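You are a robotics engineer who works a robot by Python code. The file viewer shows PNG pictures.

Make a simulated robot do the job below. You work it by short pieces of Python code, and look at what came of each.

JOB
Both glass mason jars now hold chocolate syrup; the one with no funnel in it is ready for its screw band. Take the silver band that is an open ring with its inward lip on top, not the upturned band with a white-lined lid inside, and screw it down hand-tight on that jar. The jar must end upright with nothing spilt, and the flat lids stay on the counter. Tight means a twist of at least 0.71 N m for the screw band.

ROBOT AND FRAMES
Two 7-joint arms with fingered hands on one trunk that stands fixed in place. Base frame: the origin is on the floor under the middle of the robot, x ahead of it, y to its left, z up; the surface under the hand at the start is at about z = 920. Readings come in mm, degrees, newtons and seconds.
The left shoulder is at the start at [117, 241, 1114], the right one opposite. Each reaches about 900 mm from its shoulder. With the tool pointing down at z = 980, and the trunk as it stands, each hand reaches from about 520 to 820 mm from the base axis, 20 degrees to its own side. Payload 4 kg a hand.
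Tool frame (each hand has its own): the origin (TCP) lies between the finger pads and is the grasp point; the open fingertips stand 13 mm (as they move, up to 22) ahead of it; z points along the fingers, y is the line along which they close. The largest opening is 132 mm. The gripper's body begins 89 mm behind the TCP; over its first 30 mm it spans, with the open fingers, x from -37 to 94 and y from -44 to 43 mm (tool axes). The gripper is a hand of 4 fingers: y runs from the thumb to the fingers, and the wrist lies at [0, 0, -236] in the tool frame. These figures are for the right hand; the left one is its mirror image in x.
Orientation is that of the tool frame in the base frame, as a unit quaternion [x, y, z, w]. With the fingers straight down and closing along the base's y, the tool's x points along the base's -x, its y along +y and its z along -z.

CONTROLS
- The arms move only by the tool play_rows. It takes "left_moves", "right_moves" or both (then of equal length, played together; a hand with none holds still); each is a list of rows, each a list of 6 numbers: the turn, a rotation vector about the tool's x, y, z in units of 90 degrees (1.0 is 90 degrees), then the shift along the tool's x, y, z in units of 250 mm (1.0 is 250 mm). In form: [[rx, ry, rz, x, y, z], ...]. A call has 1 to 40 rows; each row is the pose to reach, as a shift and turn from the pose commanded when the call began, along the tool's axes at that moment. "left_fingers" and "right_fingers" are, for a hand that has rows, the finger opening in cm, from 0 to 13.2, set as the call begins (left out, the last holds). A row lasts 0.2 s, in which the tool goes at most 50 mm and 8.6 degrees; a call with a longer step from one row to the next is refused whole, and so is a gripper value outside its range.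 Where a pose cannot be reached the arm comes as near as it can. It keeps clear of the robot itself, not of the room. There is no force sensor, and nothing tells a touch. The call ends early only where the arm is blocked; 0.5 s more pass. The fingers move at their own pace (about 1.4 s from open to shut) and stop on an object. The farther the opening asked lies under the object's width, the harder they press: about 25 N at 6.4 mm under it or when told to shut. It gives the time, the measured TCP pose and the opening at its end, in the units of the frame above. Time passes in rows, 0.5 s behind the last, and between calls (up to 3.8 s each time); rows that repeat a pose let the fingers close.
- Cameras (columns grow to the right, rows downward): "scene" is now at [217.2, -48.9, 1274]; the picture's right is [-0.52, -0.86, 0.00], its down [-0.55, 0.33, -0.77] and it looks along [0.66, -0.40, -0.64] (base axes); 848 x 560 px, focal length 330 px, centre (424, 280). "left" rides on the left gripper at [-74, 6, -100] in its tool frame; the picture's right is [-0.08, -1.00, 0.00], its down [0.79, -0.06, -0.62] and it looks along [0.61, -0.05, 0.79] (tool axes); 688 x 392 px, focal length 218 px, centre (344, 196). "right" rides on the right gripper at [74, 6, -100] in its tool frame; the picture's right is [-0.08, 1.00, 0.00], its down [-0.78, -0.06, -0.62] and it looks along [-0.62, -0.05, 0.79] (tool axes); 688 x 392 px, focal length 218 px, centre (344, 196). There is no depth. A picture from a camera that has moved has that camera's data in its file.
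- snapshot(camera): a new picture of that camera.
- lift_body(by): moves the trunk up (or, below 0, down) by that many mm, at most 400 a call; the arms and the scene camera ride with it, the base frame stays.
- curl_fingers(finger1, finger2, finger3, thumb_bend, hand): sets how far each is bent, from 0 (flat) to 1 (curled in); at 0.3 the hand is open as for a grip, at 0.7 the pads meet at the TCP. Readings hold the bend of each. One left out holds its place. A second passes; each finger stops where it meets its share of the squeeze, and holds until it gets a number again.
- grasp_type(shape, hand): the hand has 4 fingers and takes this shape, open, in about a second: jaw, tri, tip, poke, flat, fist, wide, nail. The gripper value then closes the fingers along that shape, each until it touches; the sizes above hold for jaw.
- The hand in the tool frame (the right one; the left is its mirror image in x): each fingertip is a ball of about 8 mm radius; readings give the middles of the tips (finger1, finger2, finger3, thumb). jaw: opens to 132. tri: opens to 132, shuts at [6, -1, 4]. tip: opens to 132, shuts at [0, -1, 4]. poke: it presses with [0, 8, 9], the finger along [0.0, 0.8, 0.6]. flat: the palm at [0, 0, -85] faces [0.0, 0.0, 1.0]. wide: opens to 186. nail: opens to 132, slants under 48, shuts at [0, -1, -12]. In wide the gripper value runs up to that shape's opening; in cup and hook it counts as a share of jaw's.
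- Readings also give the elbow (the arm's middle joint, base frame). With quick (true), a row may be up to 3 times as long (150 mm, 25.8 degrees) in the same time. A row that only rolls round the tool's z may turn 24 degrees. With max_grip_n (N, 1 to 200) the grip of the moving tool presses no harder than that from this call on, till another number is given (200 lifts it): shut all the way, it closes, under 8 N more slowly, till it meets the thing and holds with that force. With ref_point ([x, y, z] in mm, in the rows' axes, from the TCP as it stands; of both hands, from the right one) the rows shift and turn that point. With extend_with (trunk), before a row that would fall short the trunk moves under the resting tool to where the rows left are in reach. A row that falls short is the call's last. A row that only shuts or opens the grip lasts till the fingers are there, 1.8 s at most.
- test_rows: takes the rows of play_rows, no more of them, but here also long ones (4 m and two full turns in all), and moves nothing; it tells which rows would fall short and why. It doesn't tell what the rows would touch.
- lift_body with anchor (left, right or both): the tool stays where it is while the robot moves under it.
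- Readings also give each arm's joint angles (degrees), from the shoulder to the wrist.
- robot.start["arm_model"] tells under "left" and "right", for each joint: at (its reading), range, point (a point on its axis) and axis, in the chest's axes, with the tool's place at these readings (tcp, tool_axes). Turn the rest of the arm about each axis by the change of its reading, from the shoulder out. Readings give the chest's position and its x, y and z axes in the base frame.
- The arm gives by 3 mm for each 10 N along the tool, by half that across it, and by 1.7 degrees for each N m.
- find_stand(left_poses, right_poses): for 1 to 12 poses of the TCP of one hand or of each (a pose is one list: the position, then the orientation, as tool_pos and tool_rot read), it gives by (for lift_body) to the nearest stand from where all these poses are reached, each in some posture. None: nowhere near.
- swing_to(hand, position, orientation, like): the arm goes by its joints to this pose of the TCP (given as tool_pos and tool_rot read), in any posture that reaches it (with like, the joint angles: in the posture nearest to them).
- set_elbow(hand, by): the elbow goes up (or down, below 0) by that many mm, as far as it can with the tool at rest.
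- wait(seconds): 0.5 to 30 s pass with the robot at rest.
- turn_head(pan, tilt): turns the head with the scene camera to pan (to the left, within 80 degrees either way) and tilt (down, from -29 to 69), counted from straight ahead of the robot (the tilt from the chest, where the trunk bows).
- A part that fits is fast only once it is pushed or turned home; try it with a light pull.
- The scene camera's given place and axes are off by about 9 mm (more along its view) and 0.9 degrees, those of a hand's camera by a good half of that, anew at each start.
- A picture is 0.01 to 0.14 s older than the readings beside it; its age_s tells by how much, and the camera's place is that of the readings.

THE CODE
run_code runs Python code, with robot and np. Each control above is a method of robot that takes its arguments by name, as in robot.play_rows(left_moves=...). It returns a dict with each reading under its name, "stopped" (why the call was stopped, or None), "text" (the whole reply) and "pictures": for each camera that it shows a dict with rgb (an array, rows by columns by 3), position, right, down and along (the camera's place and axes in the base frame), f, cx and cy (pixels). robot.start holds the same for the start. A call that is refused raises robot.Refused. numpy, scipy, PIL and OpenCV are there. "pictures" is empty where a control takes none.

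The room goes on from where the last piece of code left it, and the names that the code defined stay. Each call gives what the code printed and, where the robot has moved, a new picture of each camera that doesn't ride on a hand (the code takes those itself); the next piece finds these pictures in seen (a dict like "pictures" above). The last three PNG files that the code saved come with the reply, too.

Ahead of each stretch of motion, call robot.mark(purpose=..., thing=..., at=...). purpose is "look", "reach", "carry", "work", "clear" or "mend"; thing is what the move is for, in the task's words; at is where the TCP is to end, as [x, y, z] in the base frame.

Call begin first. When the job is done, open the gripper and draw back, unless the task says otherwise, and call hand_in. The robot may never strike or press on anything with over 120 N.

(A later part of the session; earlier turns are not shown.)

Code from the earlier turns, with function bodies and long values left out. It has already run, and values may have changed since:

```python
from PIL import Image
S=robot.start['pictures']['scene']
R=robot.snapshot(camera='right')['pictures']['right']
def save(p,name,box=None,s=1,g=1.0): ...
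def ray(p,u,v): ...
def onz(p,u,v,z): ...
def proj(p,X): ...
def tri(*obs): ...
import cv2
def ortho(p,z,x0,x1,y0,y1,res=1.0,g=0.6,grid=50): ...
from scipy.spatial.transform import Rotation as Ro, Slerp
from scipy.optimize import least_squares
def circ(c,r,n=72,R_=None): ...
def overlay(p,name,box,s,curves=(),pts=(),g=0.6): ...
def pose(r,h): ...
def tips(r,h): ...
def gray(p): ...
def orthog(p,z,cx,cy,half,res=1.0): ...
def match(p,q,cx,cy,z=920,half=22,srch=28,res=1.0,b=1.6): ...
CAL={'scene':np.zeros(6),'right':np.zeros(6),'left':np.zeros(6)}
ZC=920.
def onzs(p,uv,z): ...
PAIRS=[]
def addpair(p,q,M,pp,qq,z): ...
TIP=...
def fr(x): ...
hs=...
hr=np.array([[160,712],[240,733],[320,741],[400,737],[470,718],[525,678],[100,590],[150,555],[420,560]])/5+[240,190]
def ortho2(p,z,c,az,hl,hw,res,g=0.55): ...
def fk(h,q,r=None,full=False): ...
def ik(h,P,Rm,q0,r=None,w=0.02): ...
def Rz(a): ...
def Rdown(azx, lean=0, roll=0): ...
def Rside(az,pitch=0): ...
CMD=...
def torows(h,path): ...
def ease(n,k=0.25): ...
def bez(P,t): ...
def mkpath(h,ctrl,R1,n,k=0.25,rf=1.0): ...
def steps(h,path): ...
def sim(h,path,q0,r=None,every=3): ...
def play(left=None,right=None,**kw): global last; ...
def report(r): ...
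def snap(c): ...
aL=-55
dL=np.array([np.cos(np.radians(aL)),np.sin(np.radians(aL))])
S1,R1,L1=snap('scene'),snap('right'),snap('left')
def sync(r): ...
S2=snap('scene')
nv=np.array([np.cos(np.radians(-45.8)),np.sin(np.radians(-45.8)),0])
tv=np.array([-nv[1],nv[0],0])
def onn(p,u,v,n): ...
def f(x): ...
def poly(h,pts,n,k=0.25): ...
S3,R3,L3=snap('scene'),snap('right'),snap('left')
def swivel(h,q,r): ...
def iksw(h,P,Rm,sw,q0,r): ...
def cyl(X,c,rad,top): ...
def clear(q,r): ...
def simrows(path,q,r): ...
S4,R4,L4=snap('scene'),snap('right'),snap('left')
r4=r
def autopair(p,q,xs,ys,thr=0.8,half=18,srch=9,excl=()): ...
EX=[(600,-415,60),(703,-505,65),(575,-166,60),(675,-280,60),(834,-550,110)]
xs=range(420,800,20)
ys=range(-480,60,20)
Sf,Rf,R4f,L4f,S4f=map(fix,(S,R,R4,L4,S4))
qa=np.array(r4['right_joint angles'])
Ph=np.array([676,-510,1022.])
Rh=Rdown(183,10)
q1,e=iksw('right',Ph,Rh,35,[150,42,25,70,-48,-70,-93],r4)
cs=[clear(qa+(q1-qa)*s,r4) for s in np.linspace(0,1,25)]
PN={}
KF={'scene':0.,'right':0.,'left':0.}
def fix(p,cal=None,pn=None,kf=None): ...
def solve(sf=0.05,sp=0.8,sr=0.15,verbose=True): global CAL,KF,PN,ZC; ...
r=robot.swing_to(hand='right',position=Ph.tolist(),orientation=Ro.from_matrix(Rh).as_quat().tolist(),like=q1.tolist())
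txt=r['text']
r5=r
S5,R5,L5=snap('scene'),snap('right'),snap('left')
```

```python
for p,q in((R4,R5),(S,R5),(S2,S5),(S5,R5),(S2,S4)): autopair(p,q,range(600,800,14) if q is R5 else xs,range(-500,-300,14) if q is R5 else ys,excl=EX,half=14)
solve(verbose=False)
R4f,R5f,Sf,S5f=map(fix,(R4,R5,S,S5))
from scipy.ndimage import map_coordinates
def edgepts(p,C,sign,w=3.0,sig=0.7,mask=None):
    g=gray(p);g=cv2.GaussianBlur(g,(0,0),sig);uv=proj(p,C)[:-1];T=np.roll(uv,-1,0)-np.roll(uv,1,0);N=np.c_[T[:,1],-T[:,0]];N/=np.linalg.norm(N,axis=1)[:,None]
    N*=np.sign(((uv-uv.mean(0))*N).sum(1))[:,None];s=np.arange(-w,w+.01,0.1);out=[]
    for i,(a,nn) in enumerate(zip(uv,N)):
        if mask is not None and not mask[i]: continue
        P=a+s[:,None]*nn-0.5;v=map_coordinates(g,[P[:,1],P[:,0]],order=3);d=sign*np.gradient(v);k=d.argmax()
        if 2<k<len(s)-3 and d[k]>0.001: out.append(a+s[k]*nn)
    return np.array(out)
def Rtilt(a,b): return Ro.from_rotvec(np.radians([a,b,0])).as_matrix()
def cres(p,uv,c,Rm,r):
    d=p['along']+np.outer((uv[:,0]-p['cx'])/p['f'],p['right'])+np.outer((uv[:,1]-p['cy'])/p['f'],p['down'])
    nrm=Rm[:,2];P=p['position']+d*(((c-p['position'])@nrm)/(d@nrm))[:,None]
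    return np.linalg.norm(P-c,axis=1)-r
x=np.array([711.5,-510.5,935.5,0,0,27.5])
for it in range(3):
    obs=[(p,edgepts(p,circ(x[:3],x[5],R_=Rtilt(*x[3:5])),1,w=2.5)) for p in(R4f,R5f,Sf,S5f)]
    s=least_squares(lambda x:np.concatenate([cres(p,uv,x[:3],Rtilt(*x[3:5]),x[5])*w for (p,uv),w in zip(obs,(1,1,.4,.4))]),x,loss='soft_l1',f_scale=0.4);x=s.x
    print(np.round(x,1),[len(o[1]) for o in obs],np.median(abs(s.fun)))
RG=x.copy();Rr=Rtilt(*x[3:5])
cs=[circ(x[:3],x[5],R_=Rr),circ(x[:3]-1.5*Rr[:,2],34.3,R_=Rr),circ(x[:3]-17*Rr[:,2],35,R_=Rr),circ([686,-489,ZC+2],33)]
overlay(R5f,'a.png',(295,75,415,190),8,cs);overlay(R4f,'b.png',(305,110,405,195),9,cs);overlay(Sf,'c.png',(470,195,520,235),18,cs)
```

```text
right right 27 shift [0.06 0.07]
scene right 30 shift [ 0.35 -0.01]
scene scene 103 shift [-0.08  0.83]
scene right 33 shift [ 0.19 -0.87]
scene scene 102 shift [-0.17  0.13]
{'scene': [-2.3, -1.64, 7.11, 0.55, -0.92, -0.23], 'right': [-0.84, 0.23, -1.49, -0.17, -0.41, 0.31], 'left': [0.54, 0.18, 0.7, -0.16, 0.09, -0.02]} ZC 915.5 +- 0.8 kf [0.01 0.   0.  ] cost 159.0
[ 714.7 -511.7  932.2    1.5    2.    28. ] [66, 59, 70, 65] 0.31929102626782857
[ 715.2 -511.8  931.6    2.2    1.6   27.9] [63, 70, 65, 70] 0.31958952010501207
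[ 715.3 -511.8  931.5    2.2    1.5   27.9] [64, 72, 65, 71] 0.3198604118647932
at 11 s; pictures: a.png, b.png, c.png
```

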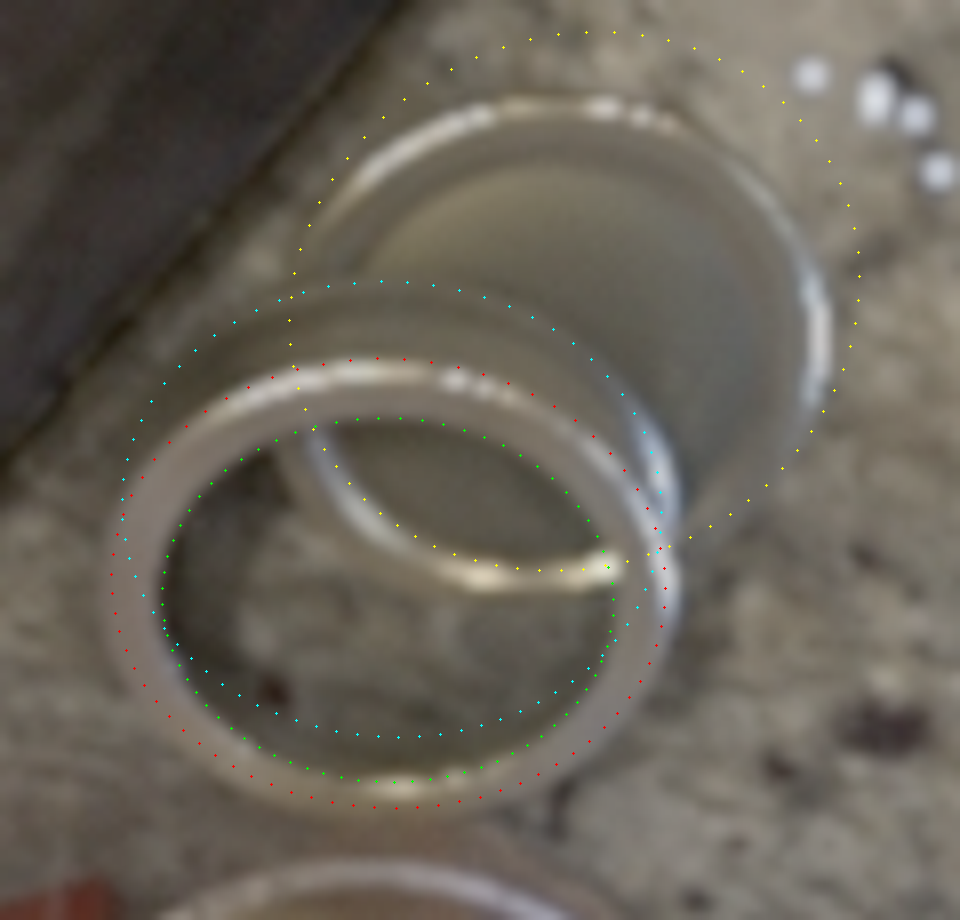

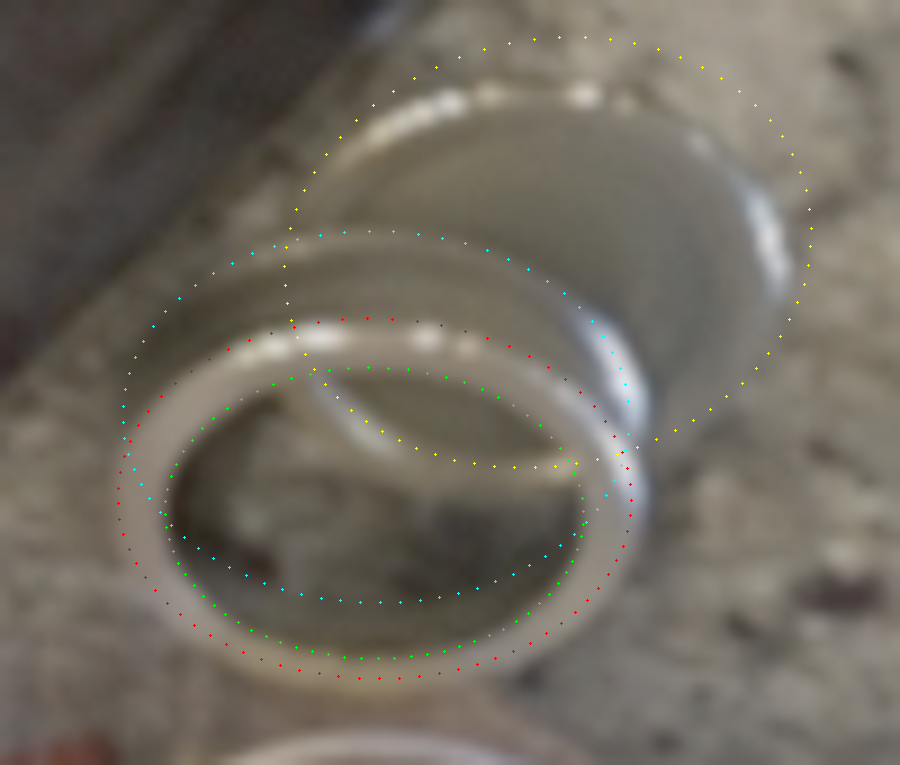

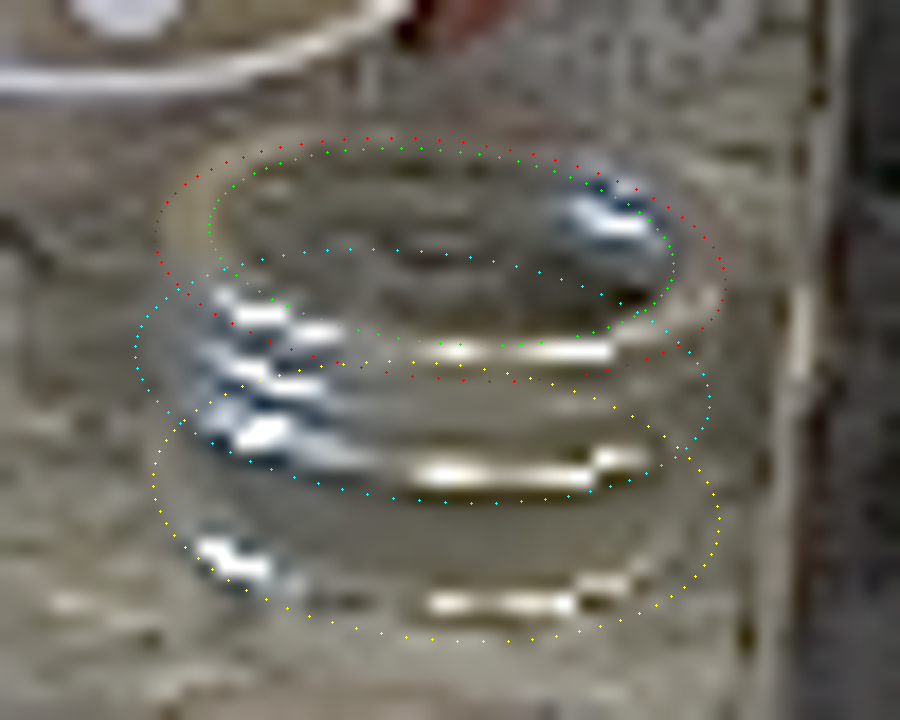

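```python
lp=np.array([[560,93],[400,140],[700,125],[790,215],[836,330],[800,450],[520,603],[380,555],[285,455]])/8+[295,75]
P=onzs(R5f,lp,ZC+1.5);s=least_squares(lambda x:np.hypot(P[:,0]-x[0],P[:,1]-x[1])-x[2],[690,-490,32]);print('lid',s.x.round(1),s.fun.round(1));LID=s.x
Rf=fix(R);R3f=fix(R3);L4f=fix(L4);L3f=fix(L3);S2f=fix(S2)
print('flower',tri((Sf,472.4,168.4),(R4f,741/2,494/2),(R5f,746/2,497/2)))
print('wood top',tri((Sf,425+369/5,45+100/5),(Rf,240+343/5,190+852/5)))
def f(x):
    P=np.r_[onzs(Sf,hs[3:],x[2]),onzs(Rf,hr,x[2])];return np.hypot(P[:,0]-x[0],P[:,1]-x[1])-x[3]
s=least_squares(f,[820,-540,1110,80],loss='soft_l1');HOLD=s.x;print('holder',HOLD.round(1),'gap from ring centre',np.hypot(*(HOLD[:2]-RG[:2]))-HOLD[3])
jc=[577,-166.5]
def jarc(jc,zr=1031): return [circ([*jc,zr],30.5),circ([*jc,995],38.5),circ([*jc,ZC+6],38)]
overlay(L4f,'a.png',(275,25,415,225),5,jarc(jc))
overlay(L3f,'b.png',(345,0,505,110),7,jarc(jc))
overlay(S2f,'c.png',(260,470,360,560),9,jarc(jc))
```

```text
lid [ 691.8 -491.4   32.9] [-0.2  0.3 -0.3 -0.8  0.8  0.3 -0.3 -0.7  0.8]
flower (array([ 772.28503879, -486.2985556 , 1007.2545446 ]), [np.float64(0.1952903985681725), np.float64(0.2973469992854861), np.float64(0.10466943216800181)])
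wood top (array([ 751.23430467, -508.31295455, 1192.76466831]), [np.float64(0.4776037272548446), np.float64(0.47760372725478617)])
holder [ 834.3 -550.9 1105.    90.4] gap from ring centre 34.80770150466813
at 11 s; pictures: a.png, b.png, c.png
```

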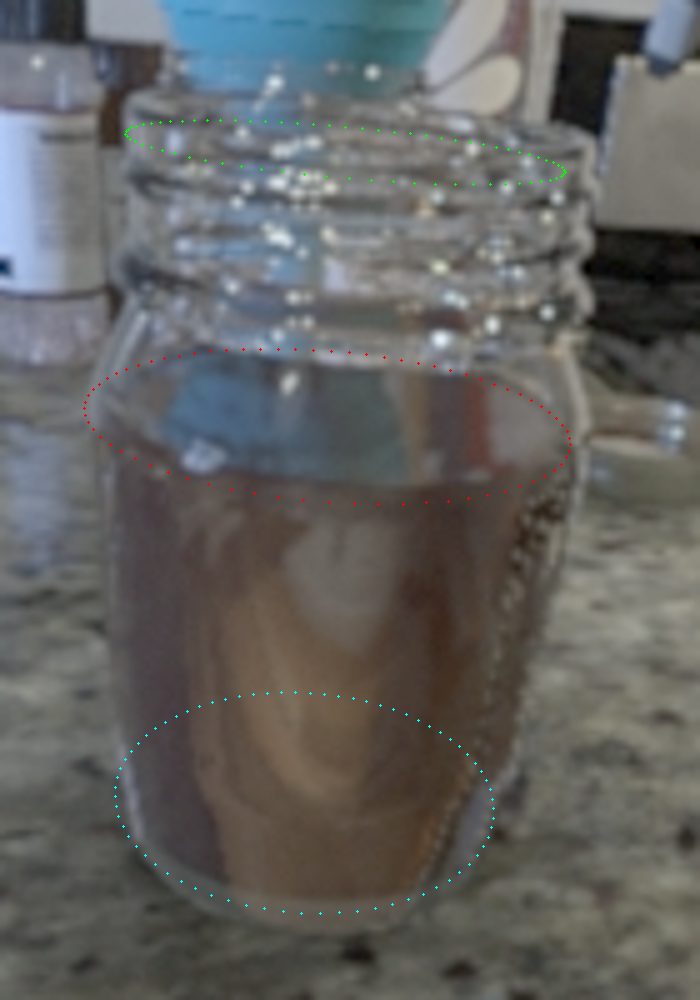

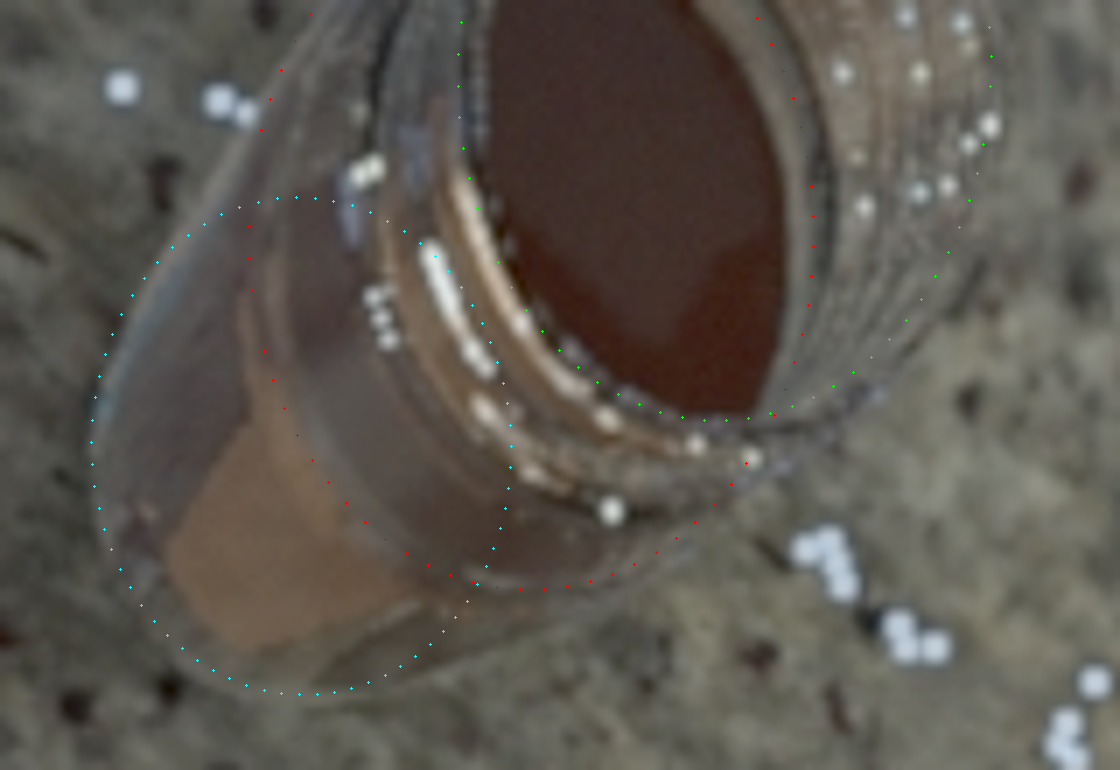

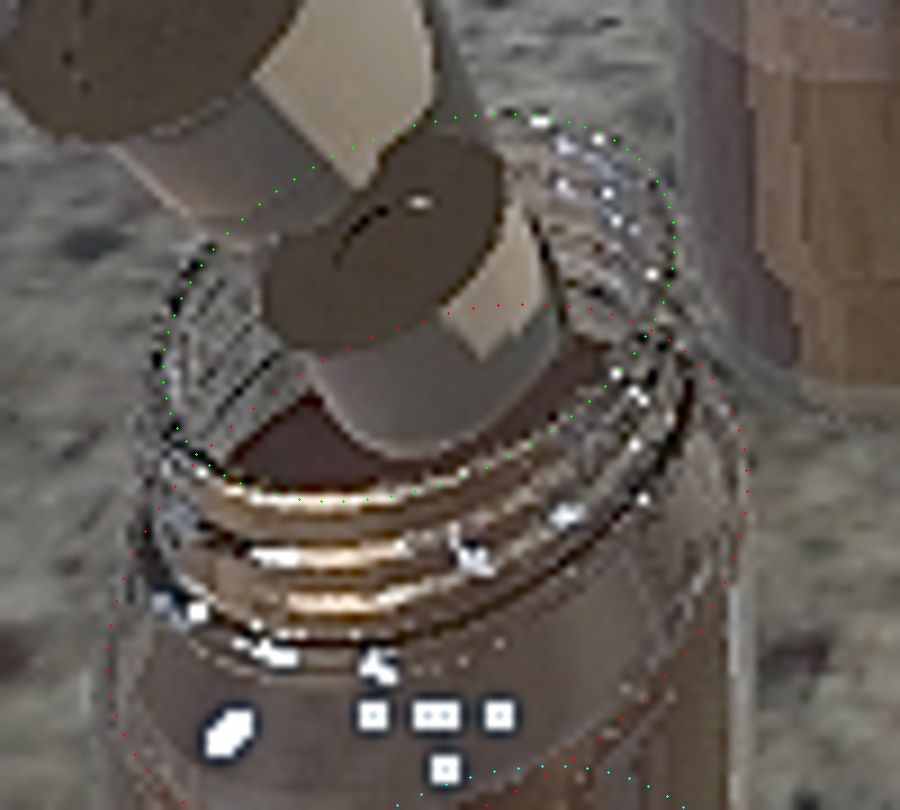

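```python
JAR=np.array([576.3,-167.2])
Rg=Rdown(183,6,-1.5);ringc=np.array([715.1,-511.6,927.0]);Pg=ringc-Rg@np.array([-5,-2,4.6]);print(Pg)
T=np.array(r5['right_fingertips'])@Rg.T+Pg;print(T.round(1),'thumb t',T[3]@tv,'lid dist',np.hypot(*(T[:3,:2]-LID[:2]).T))
Ppre=Pg-26*Rg[:,2]
n=8
pR=mkpath('right',[[698,-510,985],Ppre],Rg,n)
pL=mkpath('left',[[*(JAR-40*dL),965],[*JAR,964]],Rside(aL),n)
print(steps('left',pL),steps('right',pR))
robot.mark(purpose='reach',thing='silver screw band (right hand) and the jar with no funnel (left hand)',at=Ppre.round(1).tolist())
r=play(pL,pR);txt=r['text'];print(txt[txt.find('right_elbow'):]);r6=r
if r['stopped'] or 'out of reach' in txt: sync(r)
S6,R6,L6=snap('scene'),snap('right'),snap('left')
x=RG;cs=[circ(x[:3],x[5],R_=Rr),circ(x[:3]-1.5*Rr[:,2],34.3,R_=Rr),circ(x[:3]-16*Rr[:,2],35,R_=Rr),circ([*LID[:2],ZC+1.5],LID[2])]
overlay(fix(R6),'a.png',(220,40,500,260),4.5,cs,pts=[(t,8) for t in tips(r6,'right')])
overlay(fix(L6),'l.png',(0,0,688,392),2,jarc(JAR,1032))
save(S6,'b.png',(370,270,530,490),4.5,0.7)
```

```text
[ 709.55494874 -509.99476413  931.10312373]
[[ 684.5 -456.9  925. ]
 [ 707.4 -456.   927.2]
 [ 730.5 -455.   930.2]
 [ 713.2 -566.1  925.8]] thumb t 116.66296324397234 lid dist [35.34249037 38.70636323 53.15519274]
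(np.float64(13.782201580015867), np.float64(0.0)) (np.float64(13.052774717090417), np.float64(0.7066823661028618))
t 13.2 stopped None
left [ 576.  -166.8  965.4] dpos [-0.3  0.4  1.4] drot [ 0.18 -0.18 -0.2 ] open 131.9 q [99.7, 18.7, 68.2, 112.0, -34.4, 45.0, 28.1] elbow [444.8, 322.6, 1082.4]
   tips [[-23.1, 74.4, 4.6], [0.0, 73.6, 5.4], [22.9, 74.2, 5.6], [-0.7, -76.5, 4.6]] [0.3, 0.3, 0.3, 0.3]
right [ 706.2 -511.5  957.3] dpos [-0.7 -0.7  0.3] drot [ 0.18  0.   -0.04] open 88.8 q [133.9, 33.4, 16.0, 42.7, -27.3, -72.3, -108.6] elbow [380.0, -420.6, 1236.1]
   tips [[22.9, 54.2, 5.2], [-0.1, 53.9, 5.4], [-23.4, 53.8, 4.8], [-0.3, -56.3, 3.9]] [0.42, 0.42, 0.42, 0.44]
right_elbow: [380.0, -420.6, 1236.1]
left joints allow a turn about the tool's z of: [150.0, -280.0]
right joints allow a turn about the tool's z of: [300.0, -70.0]
trunk travel left (down, up): [-134.0, 218.0]
chest position: [94.2, -0.1, 1123.0]
chest axes: [[0.9682, 0.0, -0.2502], [0.0, 1.0, -0.0001], [0.2502, 0.0001, 0.9682]]
head pan, tilt: [-38.1, 8.1]
at 13 s; pictures: scene, a.png, l.png, b.png
```

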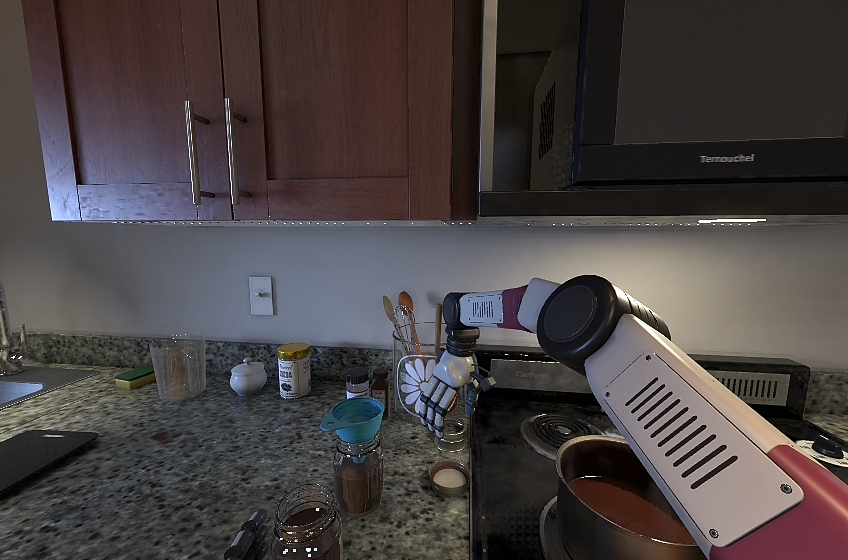

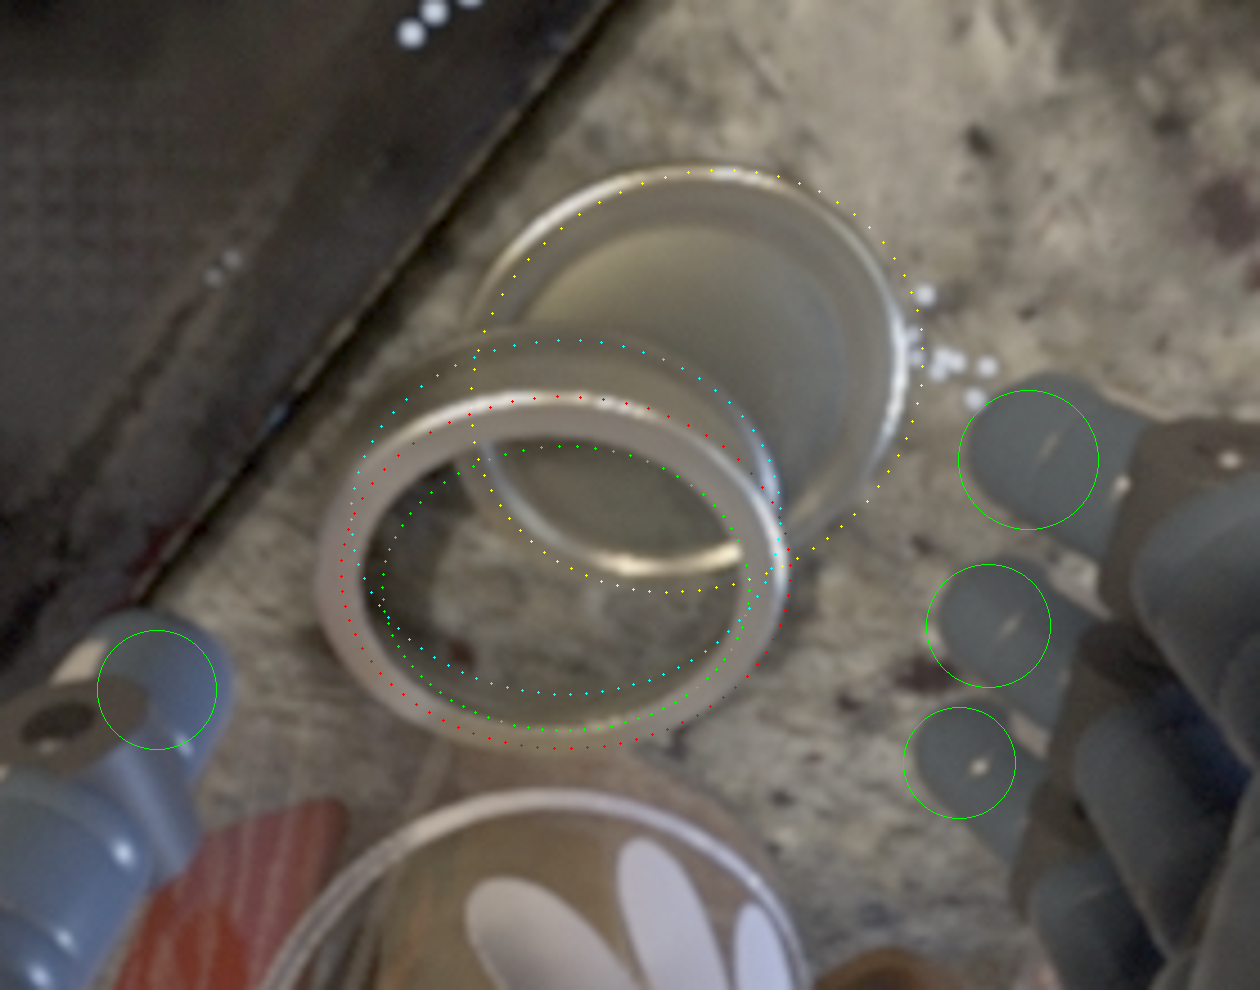

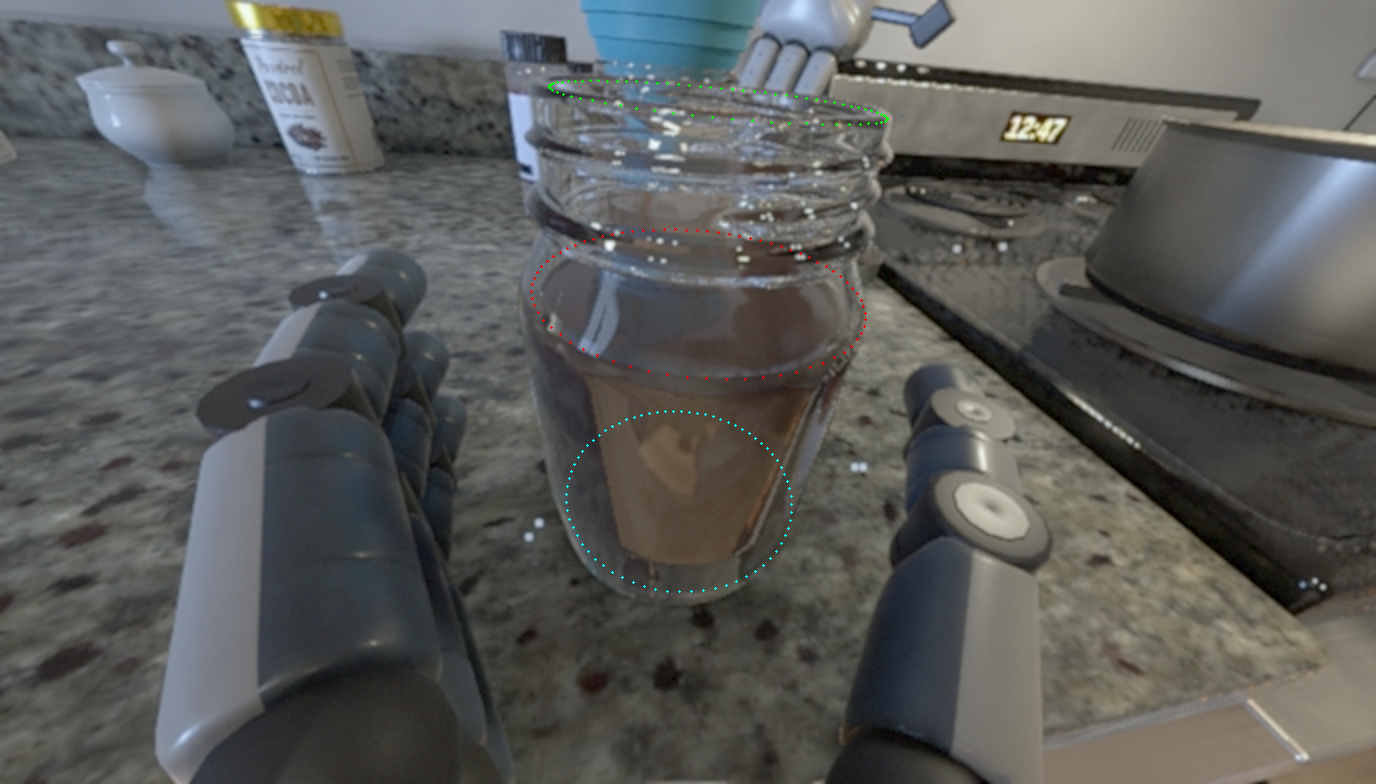

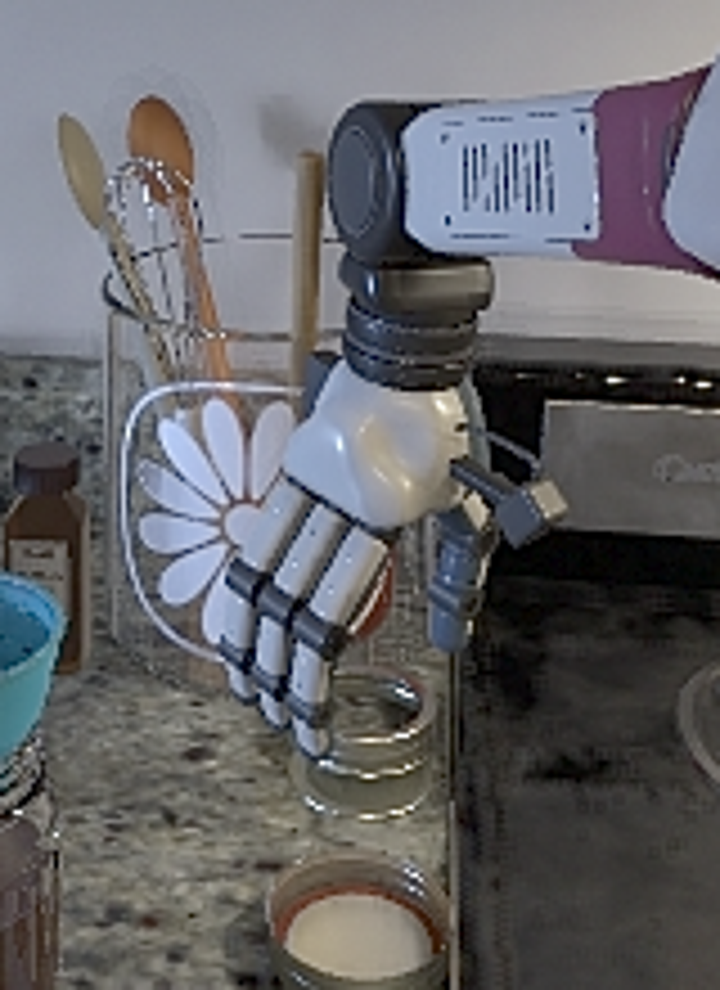

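```python
EX2=[(600,-415,50),(703,-505,52),(675,-280,60),(834,-550,105)]
for p,q in((R5,R6),(R4,R6),(S,R6)): autopair(p,q,range(610,780,8),range(-560,-380,8),excl=EX2,half=10,srch=6,thr=0.8)
autopair(L5,L6,range(480,760,12),range(-330,100,12),excl=[(575,-166,55)],half=12,thr=0.75)
autopair(S,L6,range(480,760,12),range(-330,100,12),excl=[(575,-166,55)],half=12,thr=0.75)
autopair(S,L5,range(480,760,12),range(-330,100,12),excl=[(575,-166,55)],half=12,thr=0.75)
solve(verbose=False);print(np.round(PN.get(id(R6),0),2),np.round(PN.get(id(R5),0),2))
R4f,R5f,R6f,Sf,S5f=map(fix,(R4,R5,R6,S,S5))
x=RG.copy();x[1]-=1.5
for it in range(3):
    obs=[(p,edgepts(p,circ(x[:3],x[5],R_=Rtilt(*x[3:5])),1,w=3.5 if p is R6f else 2.5)) for p in(R4f,R5f,R6f,Sf,S5f)]
    s=least_squares(lambda x:np.concatenate([cres(p,uv,x[:3],Rtilt(*x[3:5]),x[5])*w for (p,uv),w in zip(obs,(.7,1,1.5,.3,.3))]),x,loss='soft_l1',f_scale=0.4);x=s.x
print('joint',np.round(x,1),np.median(abs(s.fun)));RG=x.copy();Rr=Rtilt(*x[3:5])
R6n=fix(R6,pn=False);uv=obs[2][1]
for rad in(27.5,28,28.5):
    s=least_squares(lambda y:cres(R6n,uv,y[:3],Rr,rad),x[:3],loss='soft_l1',f_scale=0.3);p,Rm=pose(r6,'right');print(rad,s.x.round(1),'in tool',(Rm.T@(s.x-p)).round(1),np.median(abs(s.fun)))
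cs=[circ(x[:3],x[5],R_=Rr),circ(x[:3]-1.5*Rr[:,2],34.3,R_=Rr),circ(x[:3]-16*Rr[:,2],35,R_=Rr),circ([*LID[:2],ZC+1.5],LID[2])]
overlay(R6f,'a.png',(270,60,440,220),6,cs)
```

```text
right right 60 shift [-1.37 -2.33]
right right 51 shift [-1.14 -2.29]
scene right 40 shift [-1.29 -2.54]
left left 40 shift [ 1.85 -2.47]
scene left 14 shift [2.16 4.11]
scene left 72 shift [0.71 4.48]
{'scene': [-2.66, -1.51, 7.85, 0.53, -0.93, -0.22], 'right': [-0.4, 0.34, -0.4, -0.19, -0.37, 0.33], 'left': [0.95, -0.4, 0.34, -0.1, 0.09, -0.04]} ZC 915.0 +- 0.6 kf [0.01 0.   0.  ] cost 332.9
[ 0.91  0.28  0.94 -0.11  0.32  0.17] [-0.32  0.02 -1.07  0.01 -0.09 -0.05]
joint [ 715.5 -511.7  931.4    2.1    2.2   28.2] 0.2858357735569516
27.5 [ 711.6 -513.6  935.1] in tool [-2.9 -3.  22.6] 0.06962931214644286
28 [ 713.2 -513.6  933. ] in tool [-4.3 -3.2 24.8] 0.07085721696519443
28.5 [ 714.8 -513.6  930.9] in tool [-5.7 -3.3 27. ] 0.07208209982378833
at 13 s; pictures: a.png
```

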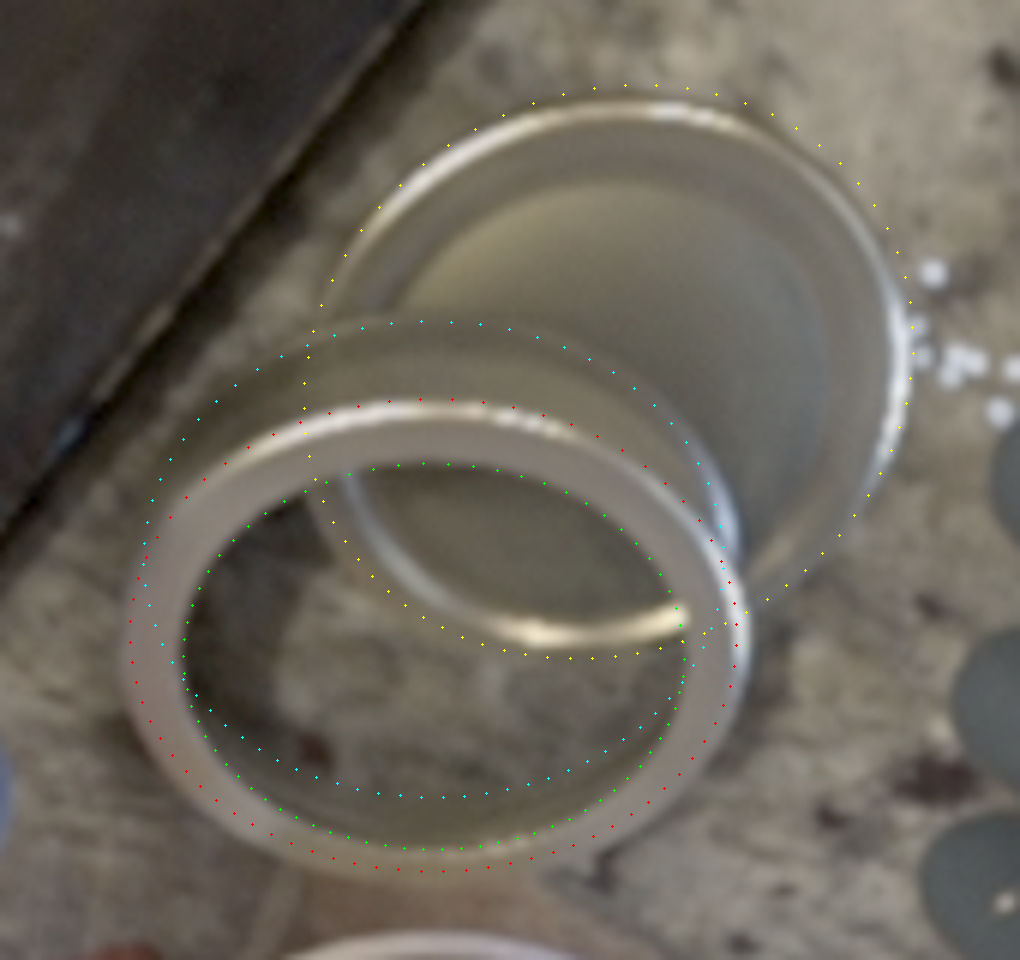

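```python
robot.mark(purpose='reach',thing='silver screw band',at=Pg.round(1).tolist())
pR=mkpath('right',[Pg+np.array([0,-0.5,0])],Rg,4)
r=play(right=pR,max_grip_n=10);r7a=r
ok=not r['stopped'] and np.linalg.norm(pose(r,'right')[0]-CMD['right'][0])<3
if ok:
    r=robot.curl_fingers(finger2=0.7,finger3=0.7,thumb_bend=0.7,hand='right');report(r)
r7=r;print(r['text'][r['text'].find('right_elbow'):])
R7=snap('right');S7=snap('scene')
overlay(fix(R7),'a.png',(220,60,500,280),4.5,cs,pts=[(t,8) for t in tips(r7,'right')])
save(S7,'b.png',(400,370,500,470),9,0.7)
```

```text
t 14.5 stopped None
left [ 576.5 -166.9  965.5] dpos [0.2 0.3 1.5] drot [ 0.18 -0.18 -0.2 ] open 131.9 q [99.5, 18.7, 68.2, 111.9, -34.5, 45.0, 28.2] elbow [446.2, 325.2, 1078.7]
   tips [[-23.1, 74.4, 4.6], [0.0, 73.6, 5.4], [22.9, 74.2, 5.6], [-0.7, -76.5, 4.6]] [0.3, 0.3, 0.3, 0.3]
right [ 709.4 -509.4  937.4] dpos [-0.2  1.1  6.3] drot [-0.94 -0.25 -0.45] open 89.3 q [132.0, 33.0, 15.7, 43.4, -27.5, -69.4, -107.8] elbow [387.5, -417.8, 1227.7]
   tips [[22.9, 54.2, 5.2], [-0.1, 53.9, 5.4], [-23.4, 53.8, 4.8], [-0.3, -56.3, 3.9]] [0.42, 0.42, 0.42, 0.44]
right_elbow: [387.5, -417.8, 1227.7]
right joints allow a turn about the tool's z of: [300.0, -70.0]
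trunk travel left (down, up): [-134.0, 218.0]
chest position: [94.7, 0.7, 1123.1]
chest axes: [[0.9686, -0.0002, -0.2487], [0.0, 1.0, -0.001], [0.2487, 0.0009, 0.9686]]
head pan, tilt: [-38.1, 8.1]
at 15 s; pictures: scene, a.png, b.png
```

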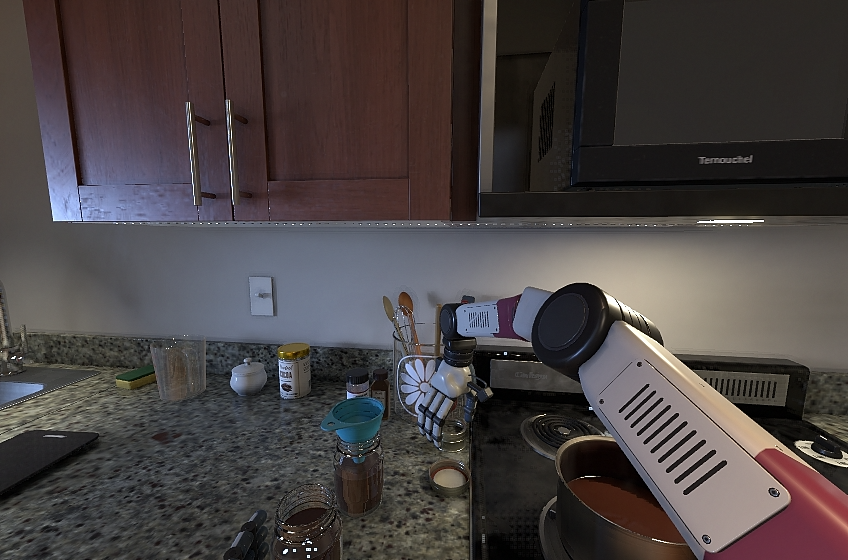

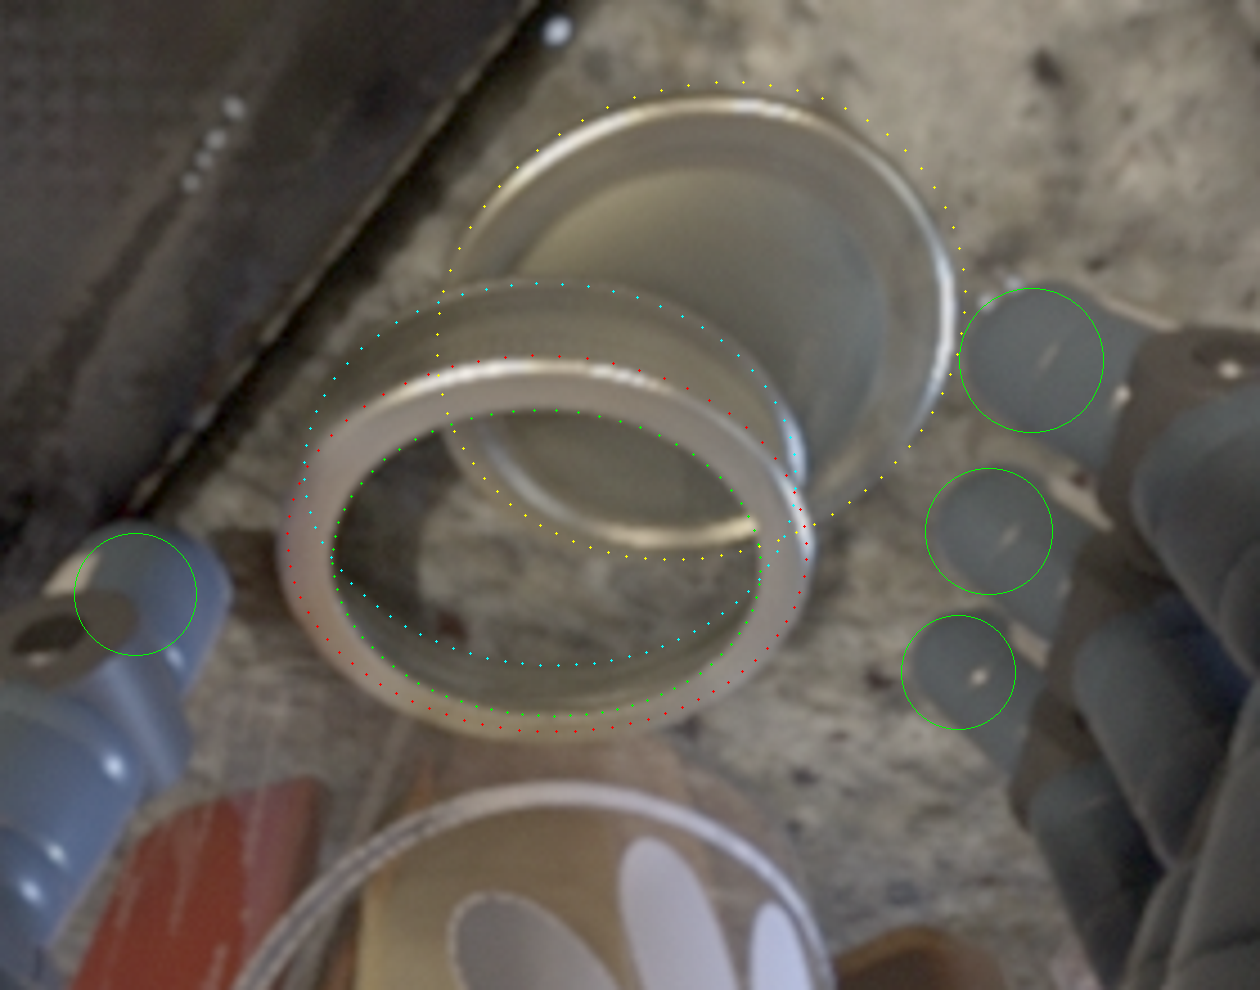

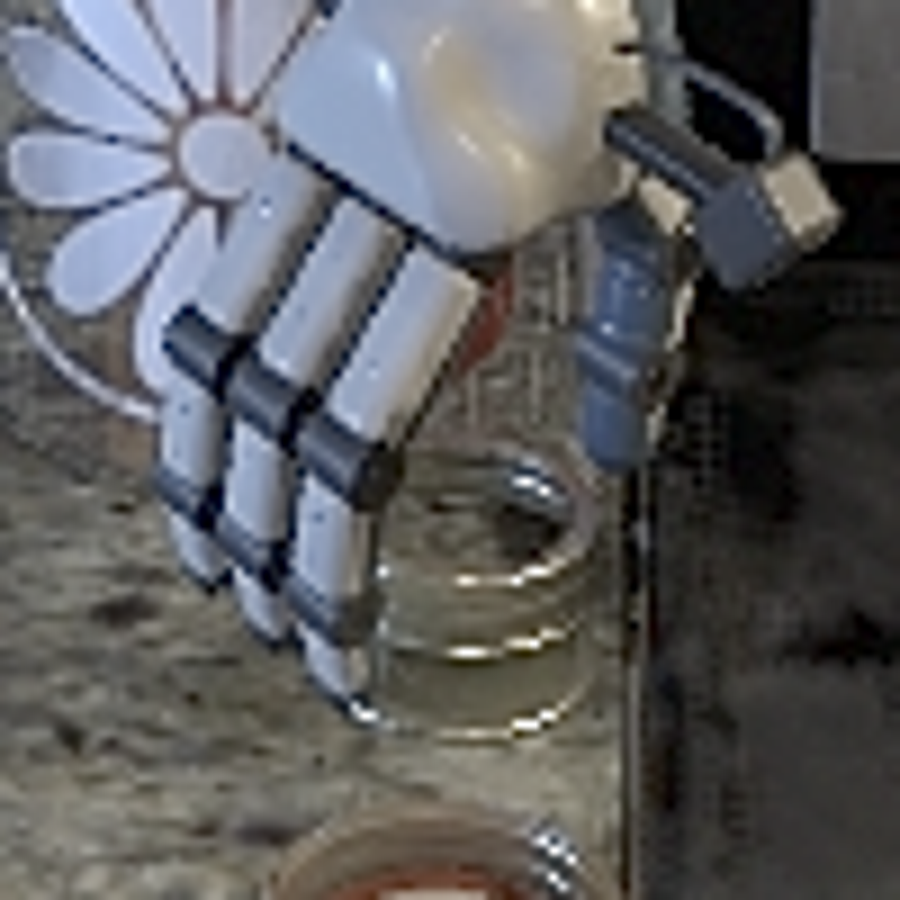

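```python
R7f=fix(R7)
print('cam t',R7f['position']@tv,R6f['position']@tv, 'thumb',tips(r7,'right')[3],tips(r7,'right')[3]@tv)
for z in(915,921,927):
    print(z,[np.round(onz(R7f,220+u/4.5,60+v/4.5,z)@tv,1) for u,v in((540,0),(370,215),(150,490))])
# top views
def tn(p,z,box=(760,960,60,220),res=5):
    n0,n1,t0,t1=box;ns=np.arange(n1,n0,-1/res);ts=np.arange(t1,t0,-1/res);T,N=np.meshgrid(ts,ns)
    P=N.ravel()[:,None]*nv+T.ravel()[:,None]*tv+[0,0,z];uv=proj(p,P).astype(np.float32)
    a=((np.asarray(p['rgb']).astype(float)/255)**0.5*255).astype(np.uint8)
    im=cv2.remap(a,uv[:,0].reshape(T.shape)-.5,uv[:,1].reshape(T.shape)-.5,cv2.INTER_CUBIC)
    for t in range(int(t0),int(t1),10):
        for n_ in range(int(n0),int(n1),20): cv2.drawMarker(im,(int((t1-t)*res),int((n1-n_)*res)),(255,0,0) if t==110 else (0,255,0),cv2.MARKER_CROSS,5,1)
    for X in tips(r7,'right'): cv2.circle(im,(int((t1-X@tv)*res),int((n1-X@nv)*res)),int(8*res),(255,255,0),1)
    return im
b=(800,960,70,170)
Image.fromarray(np.hstack([tn(p,916,b,4.5) for p in(R5f,R6f,Sf)])).save('a.png')
save(R7,'b.png',(150,120,300,270),7,0.5)
save(L6,'c.png',(420,90,688,340),4.5,0.5)
```

```text
cam t 94.81146618787056 89.13629028485582 thumb [ 712.62765549 -565.57242456  933.01468823] 116.59296798526532
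915 [np.float64(111.6), np.float64(112.1), np.float64(112.6)]
921 [np.float64(110.7), np.float64(111.2), np.float64(111.7)]
927 [np.float64(109.8), np.float64(110.2), np.float64(110.7)]
at 15 s; pictures: a.png, b.png, c.png
```

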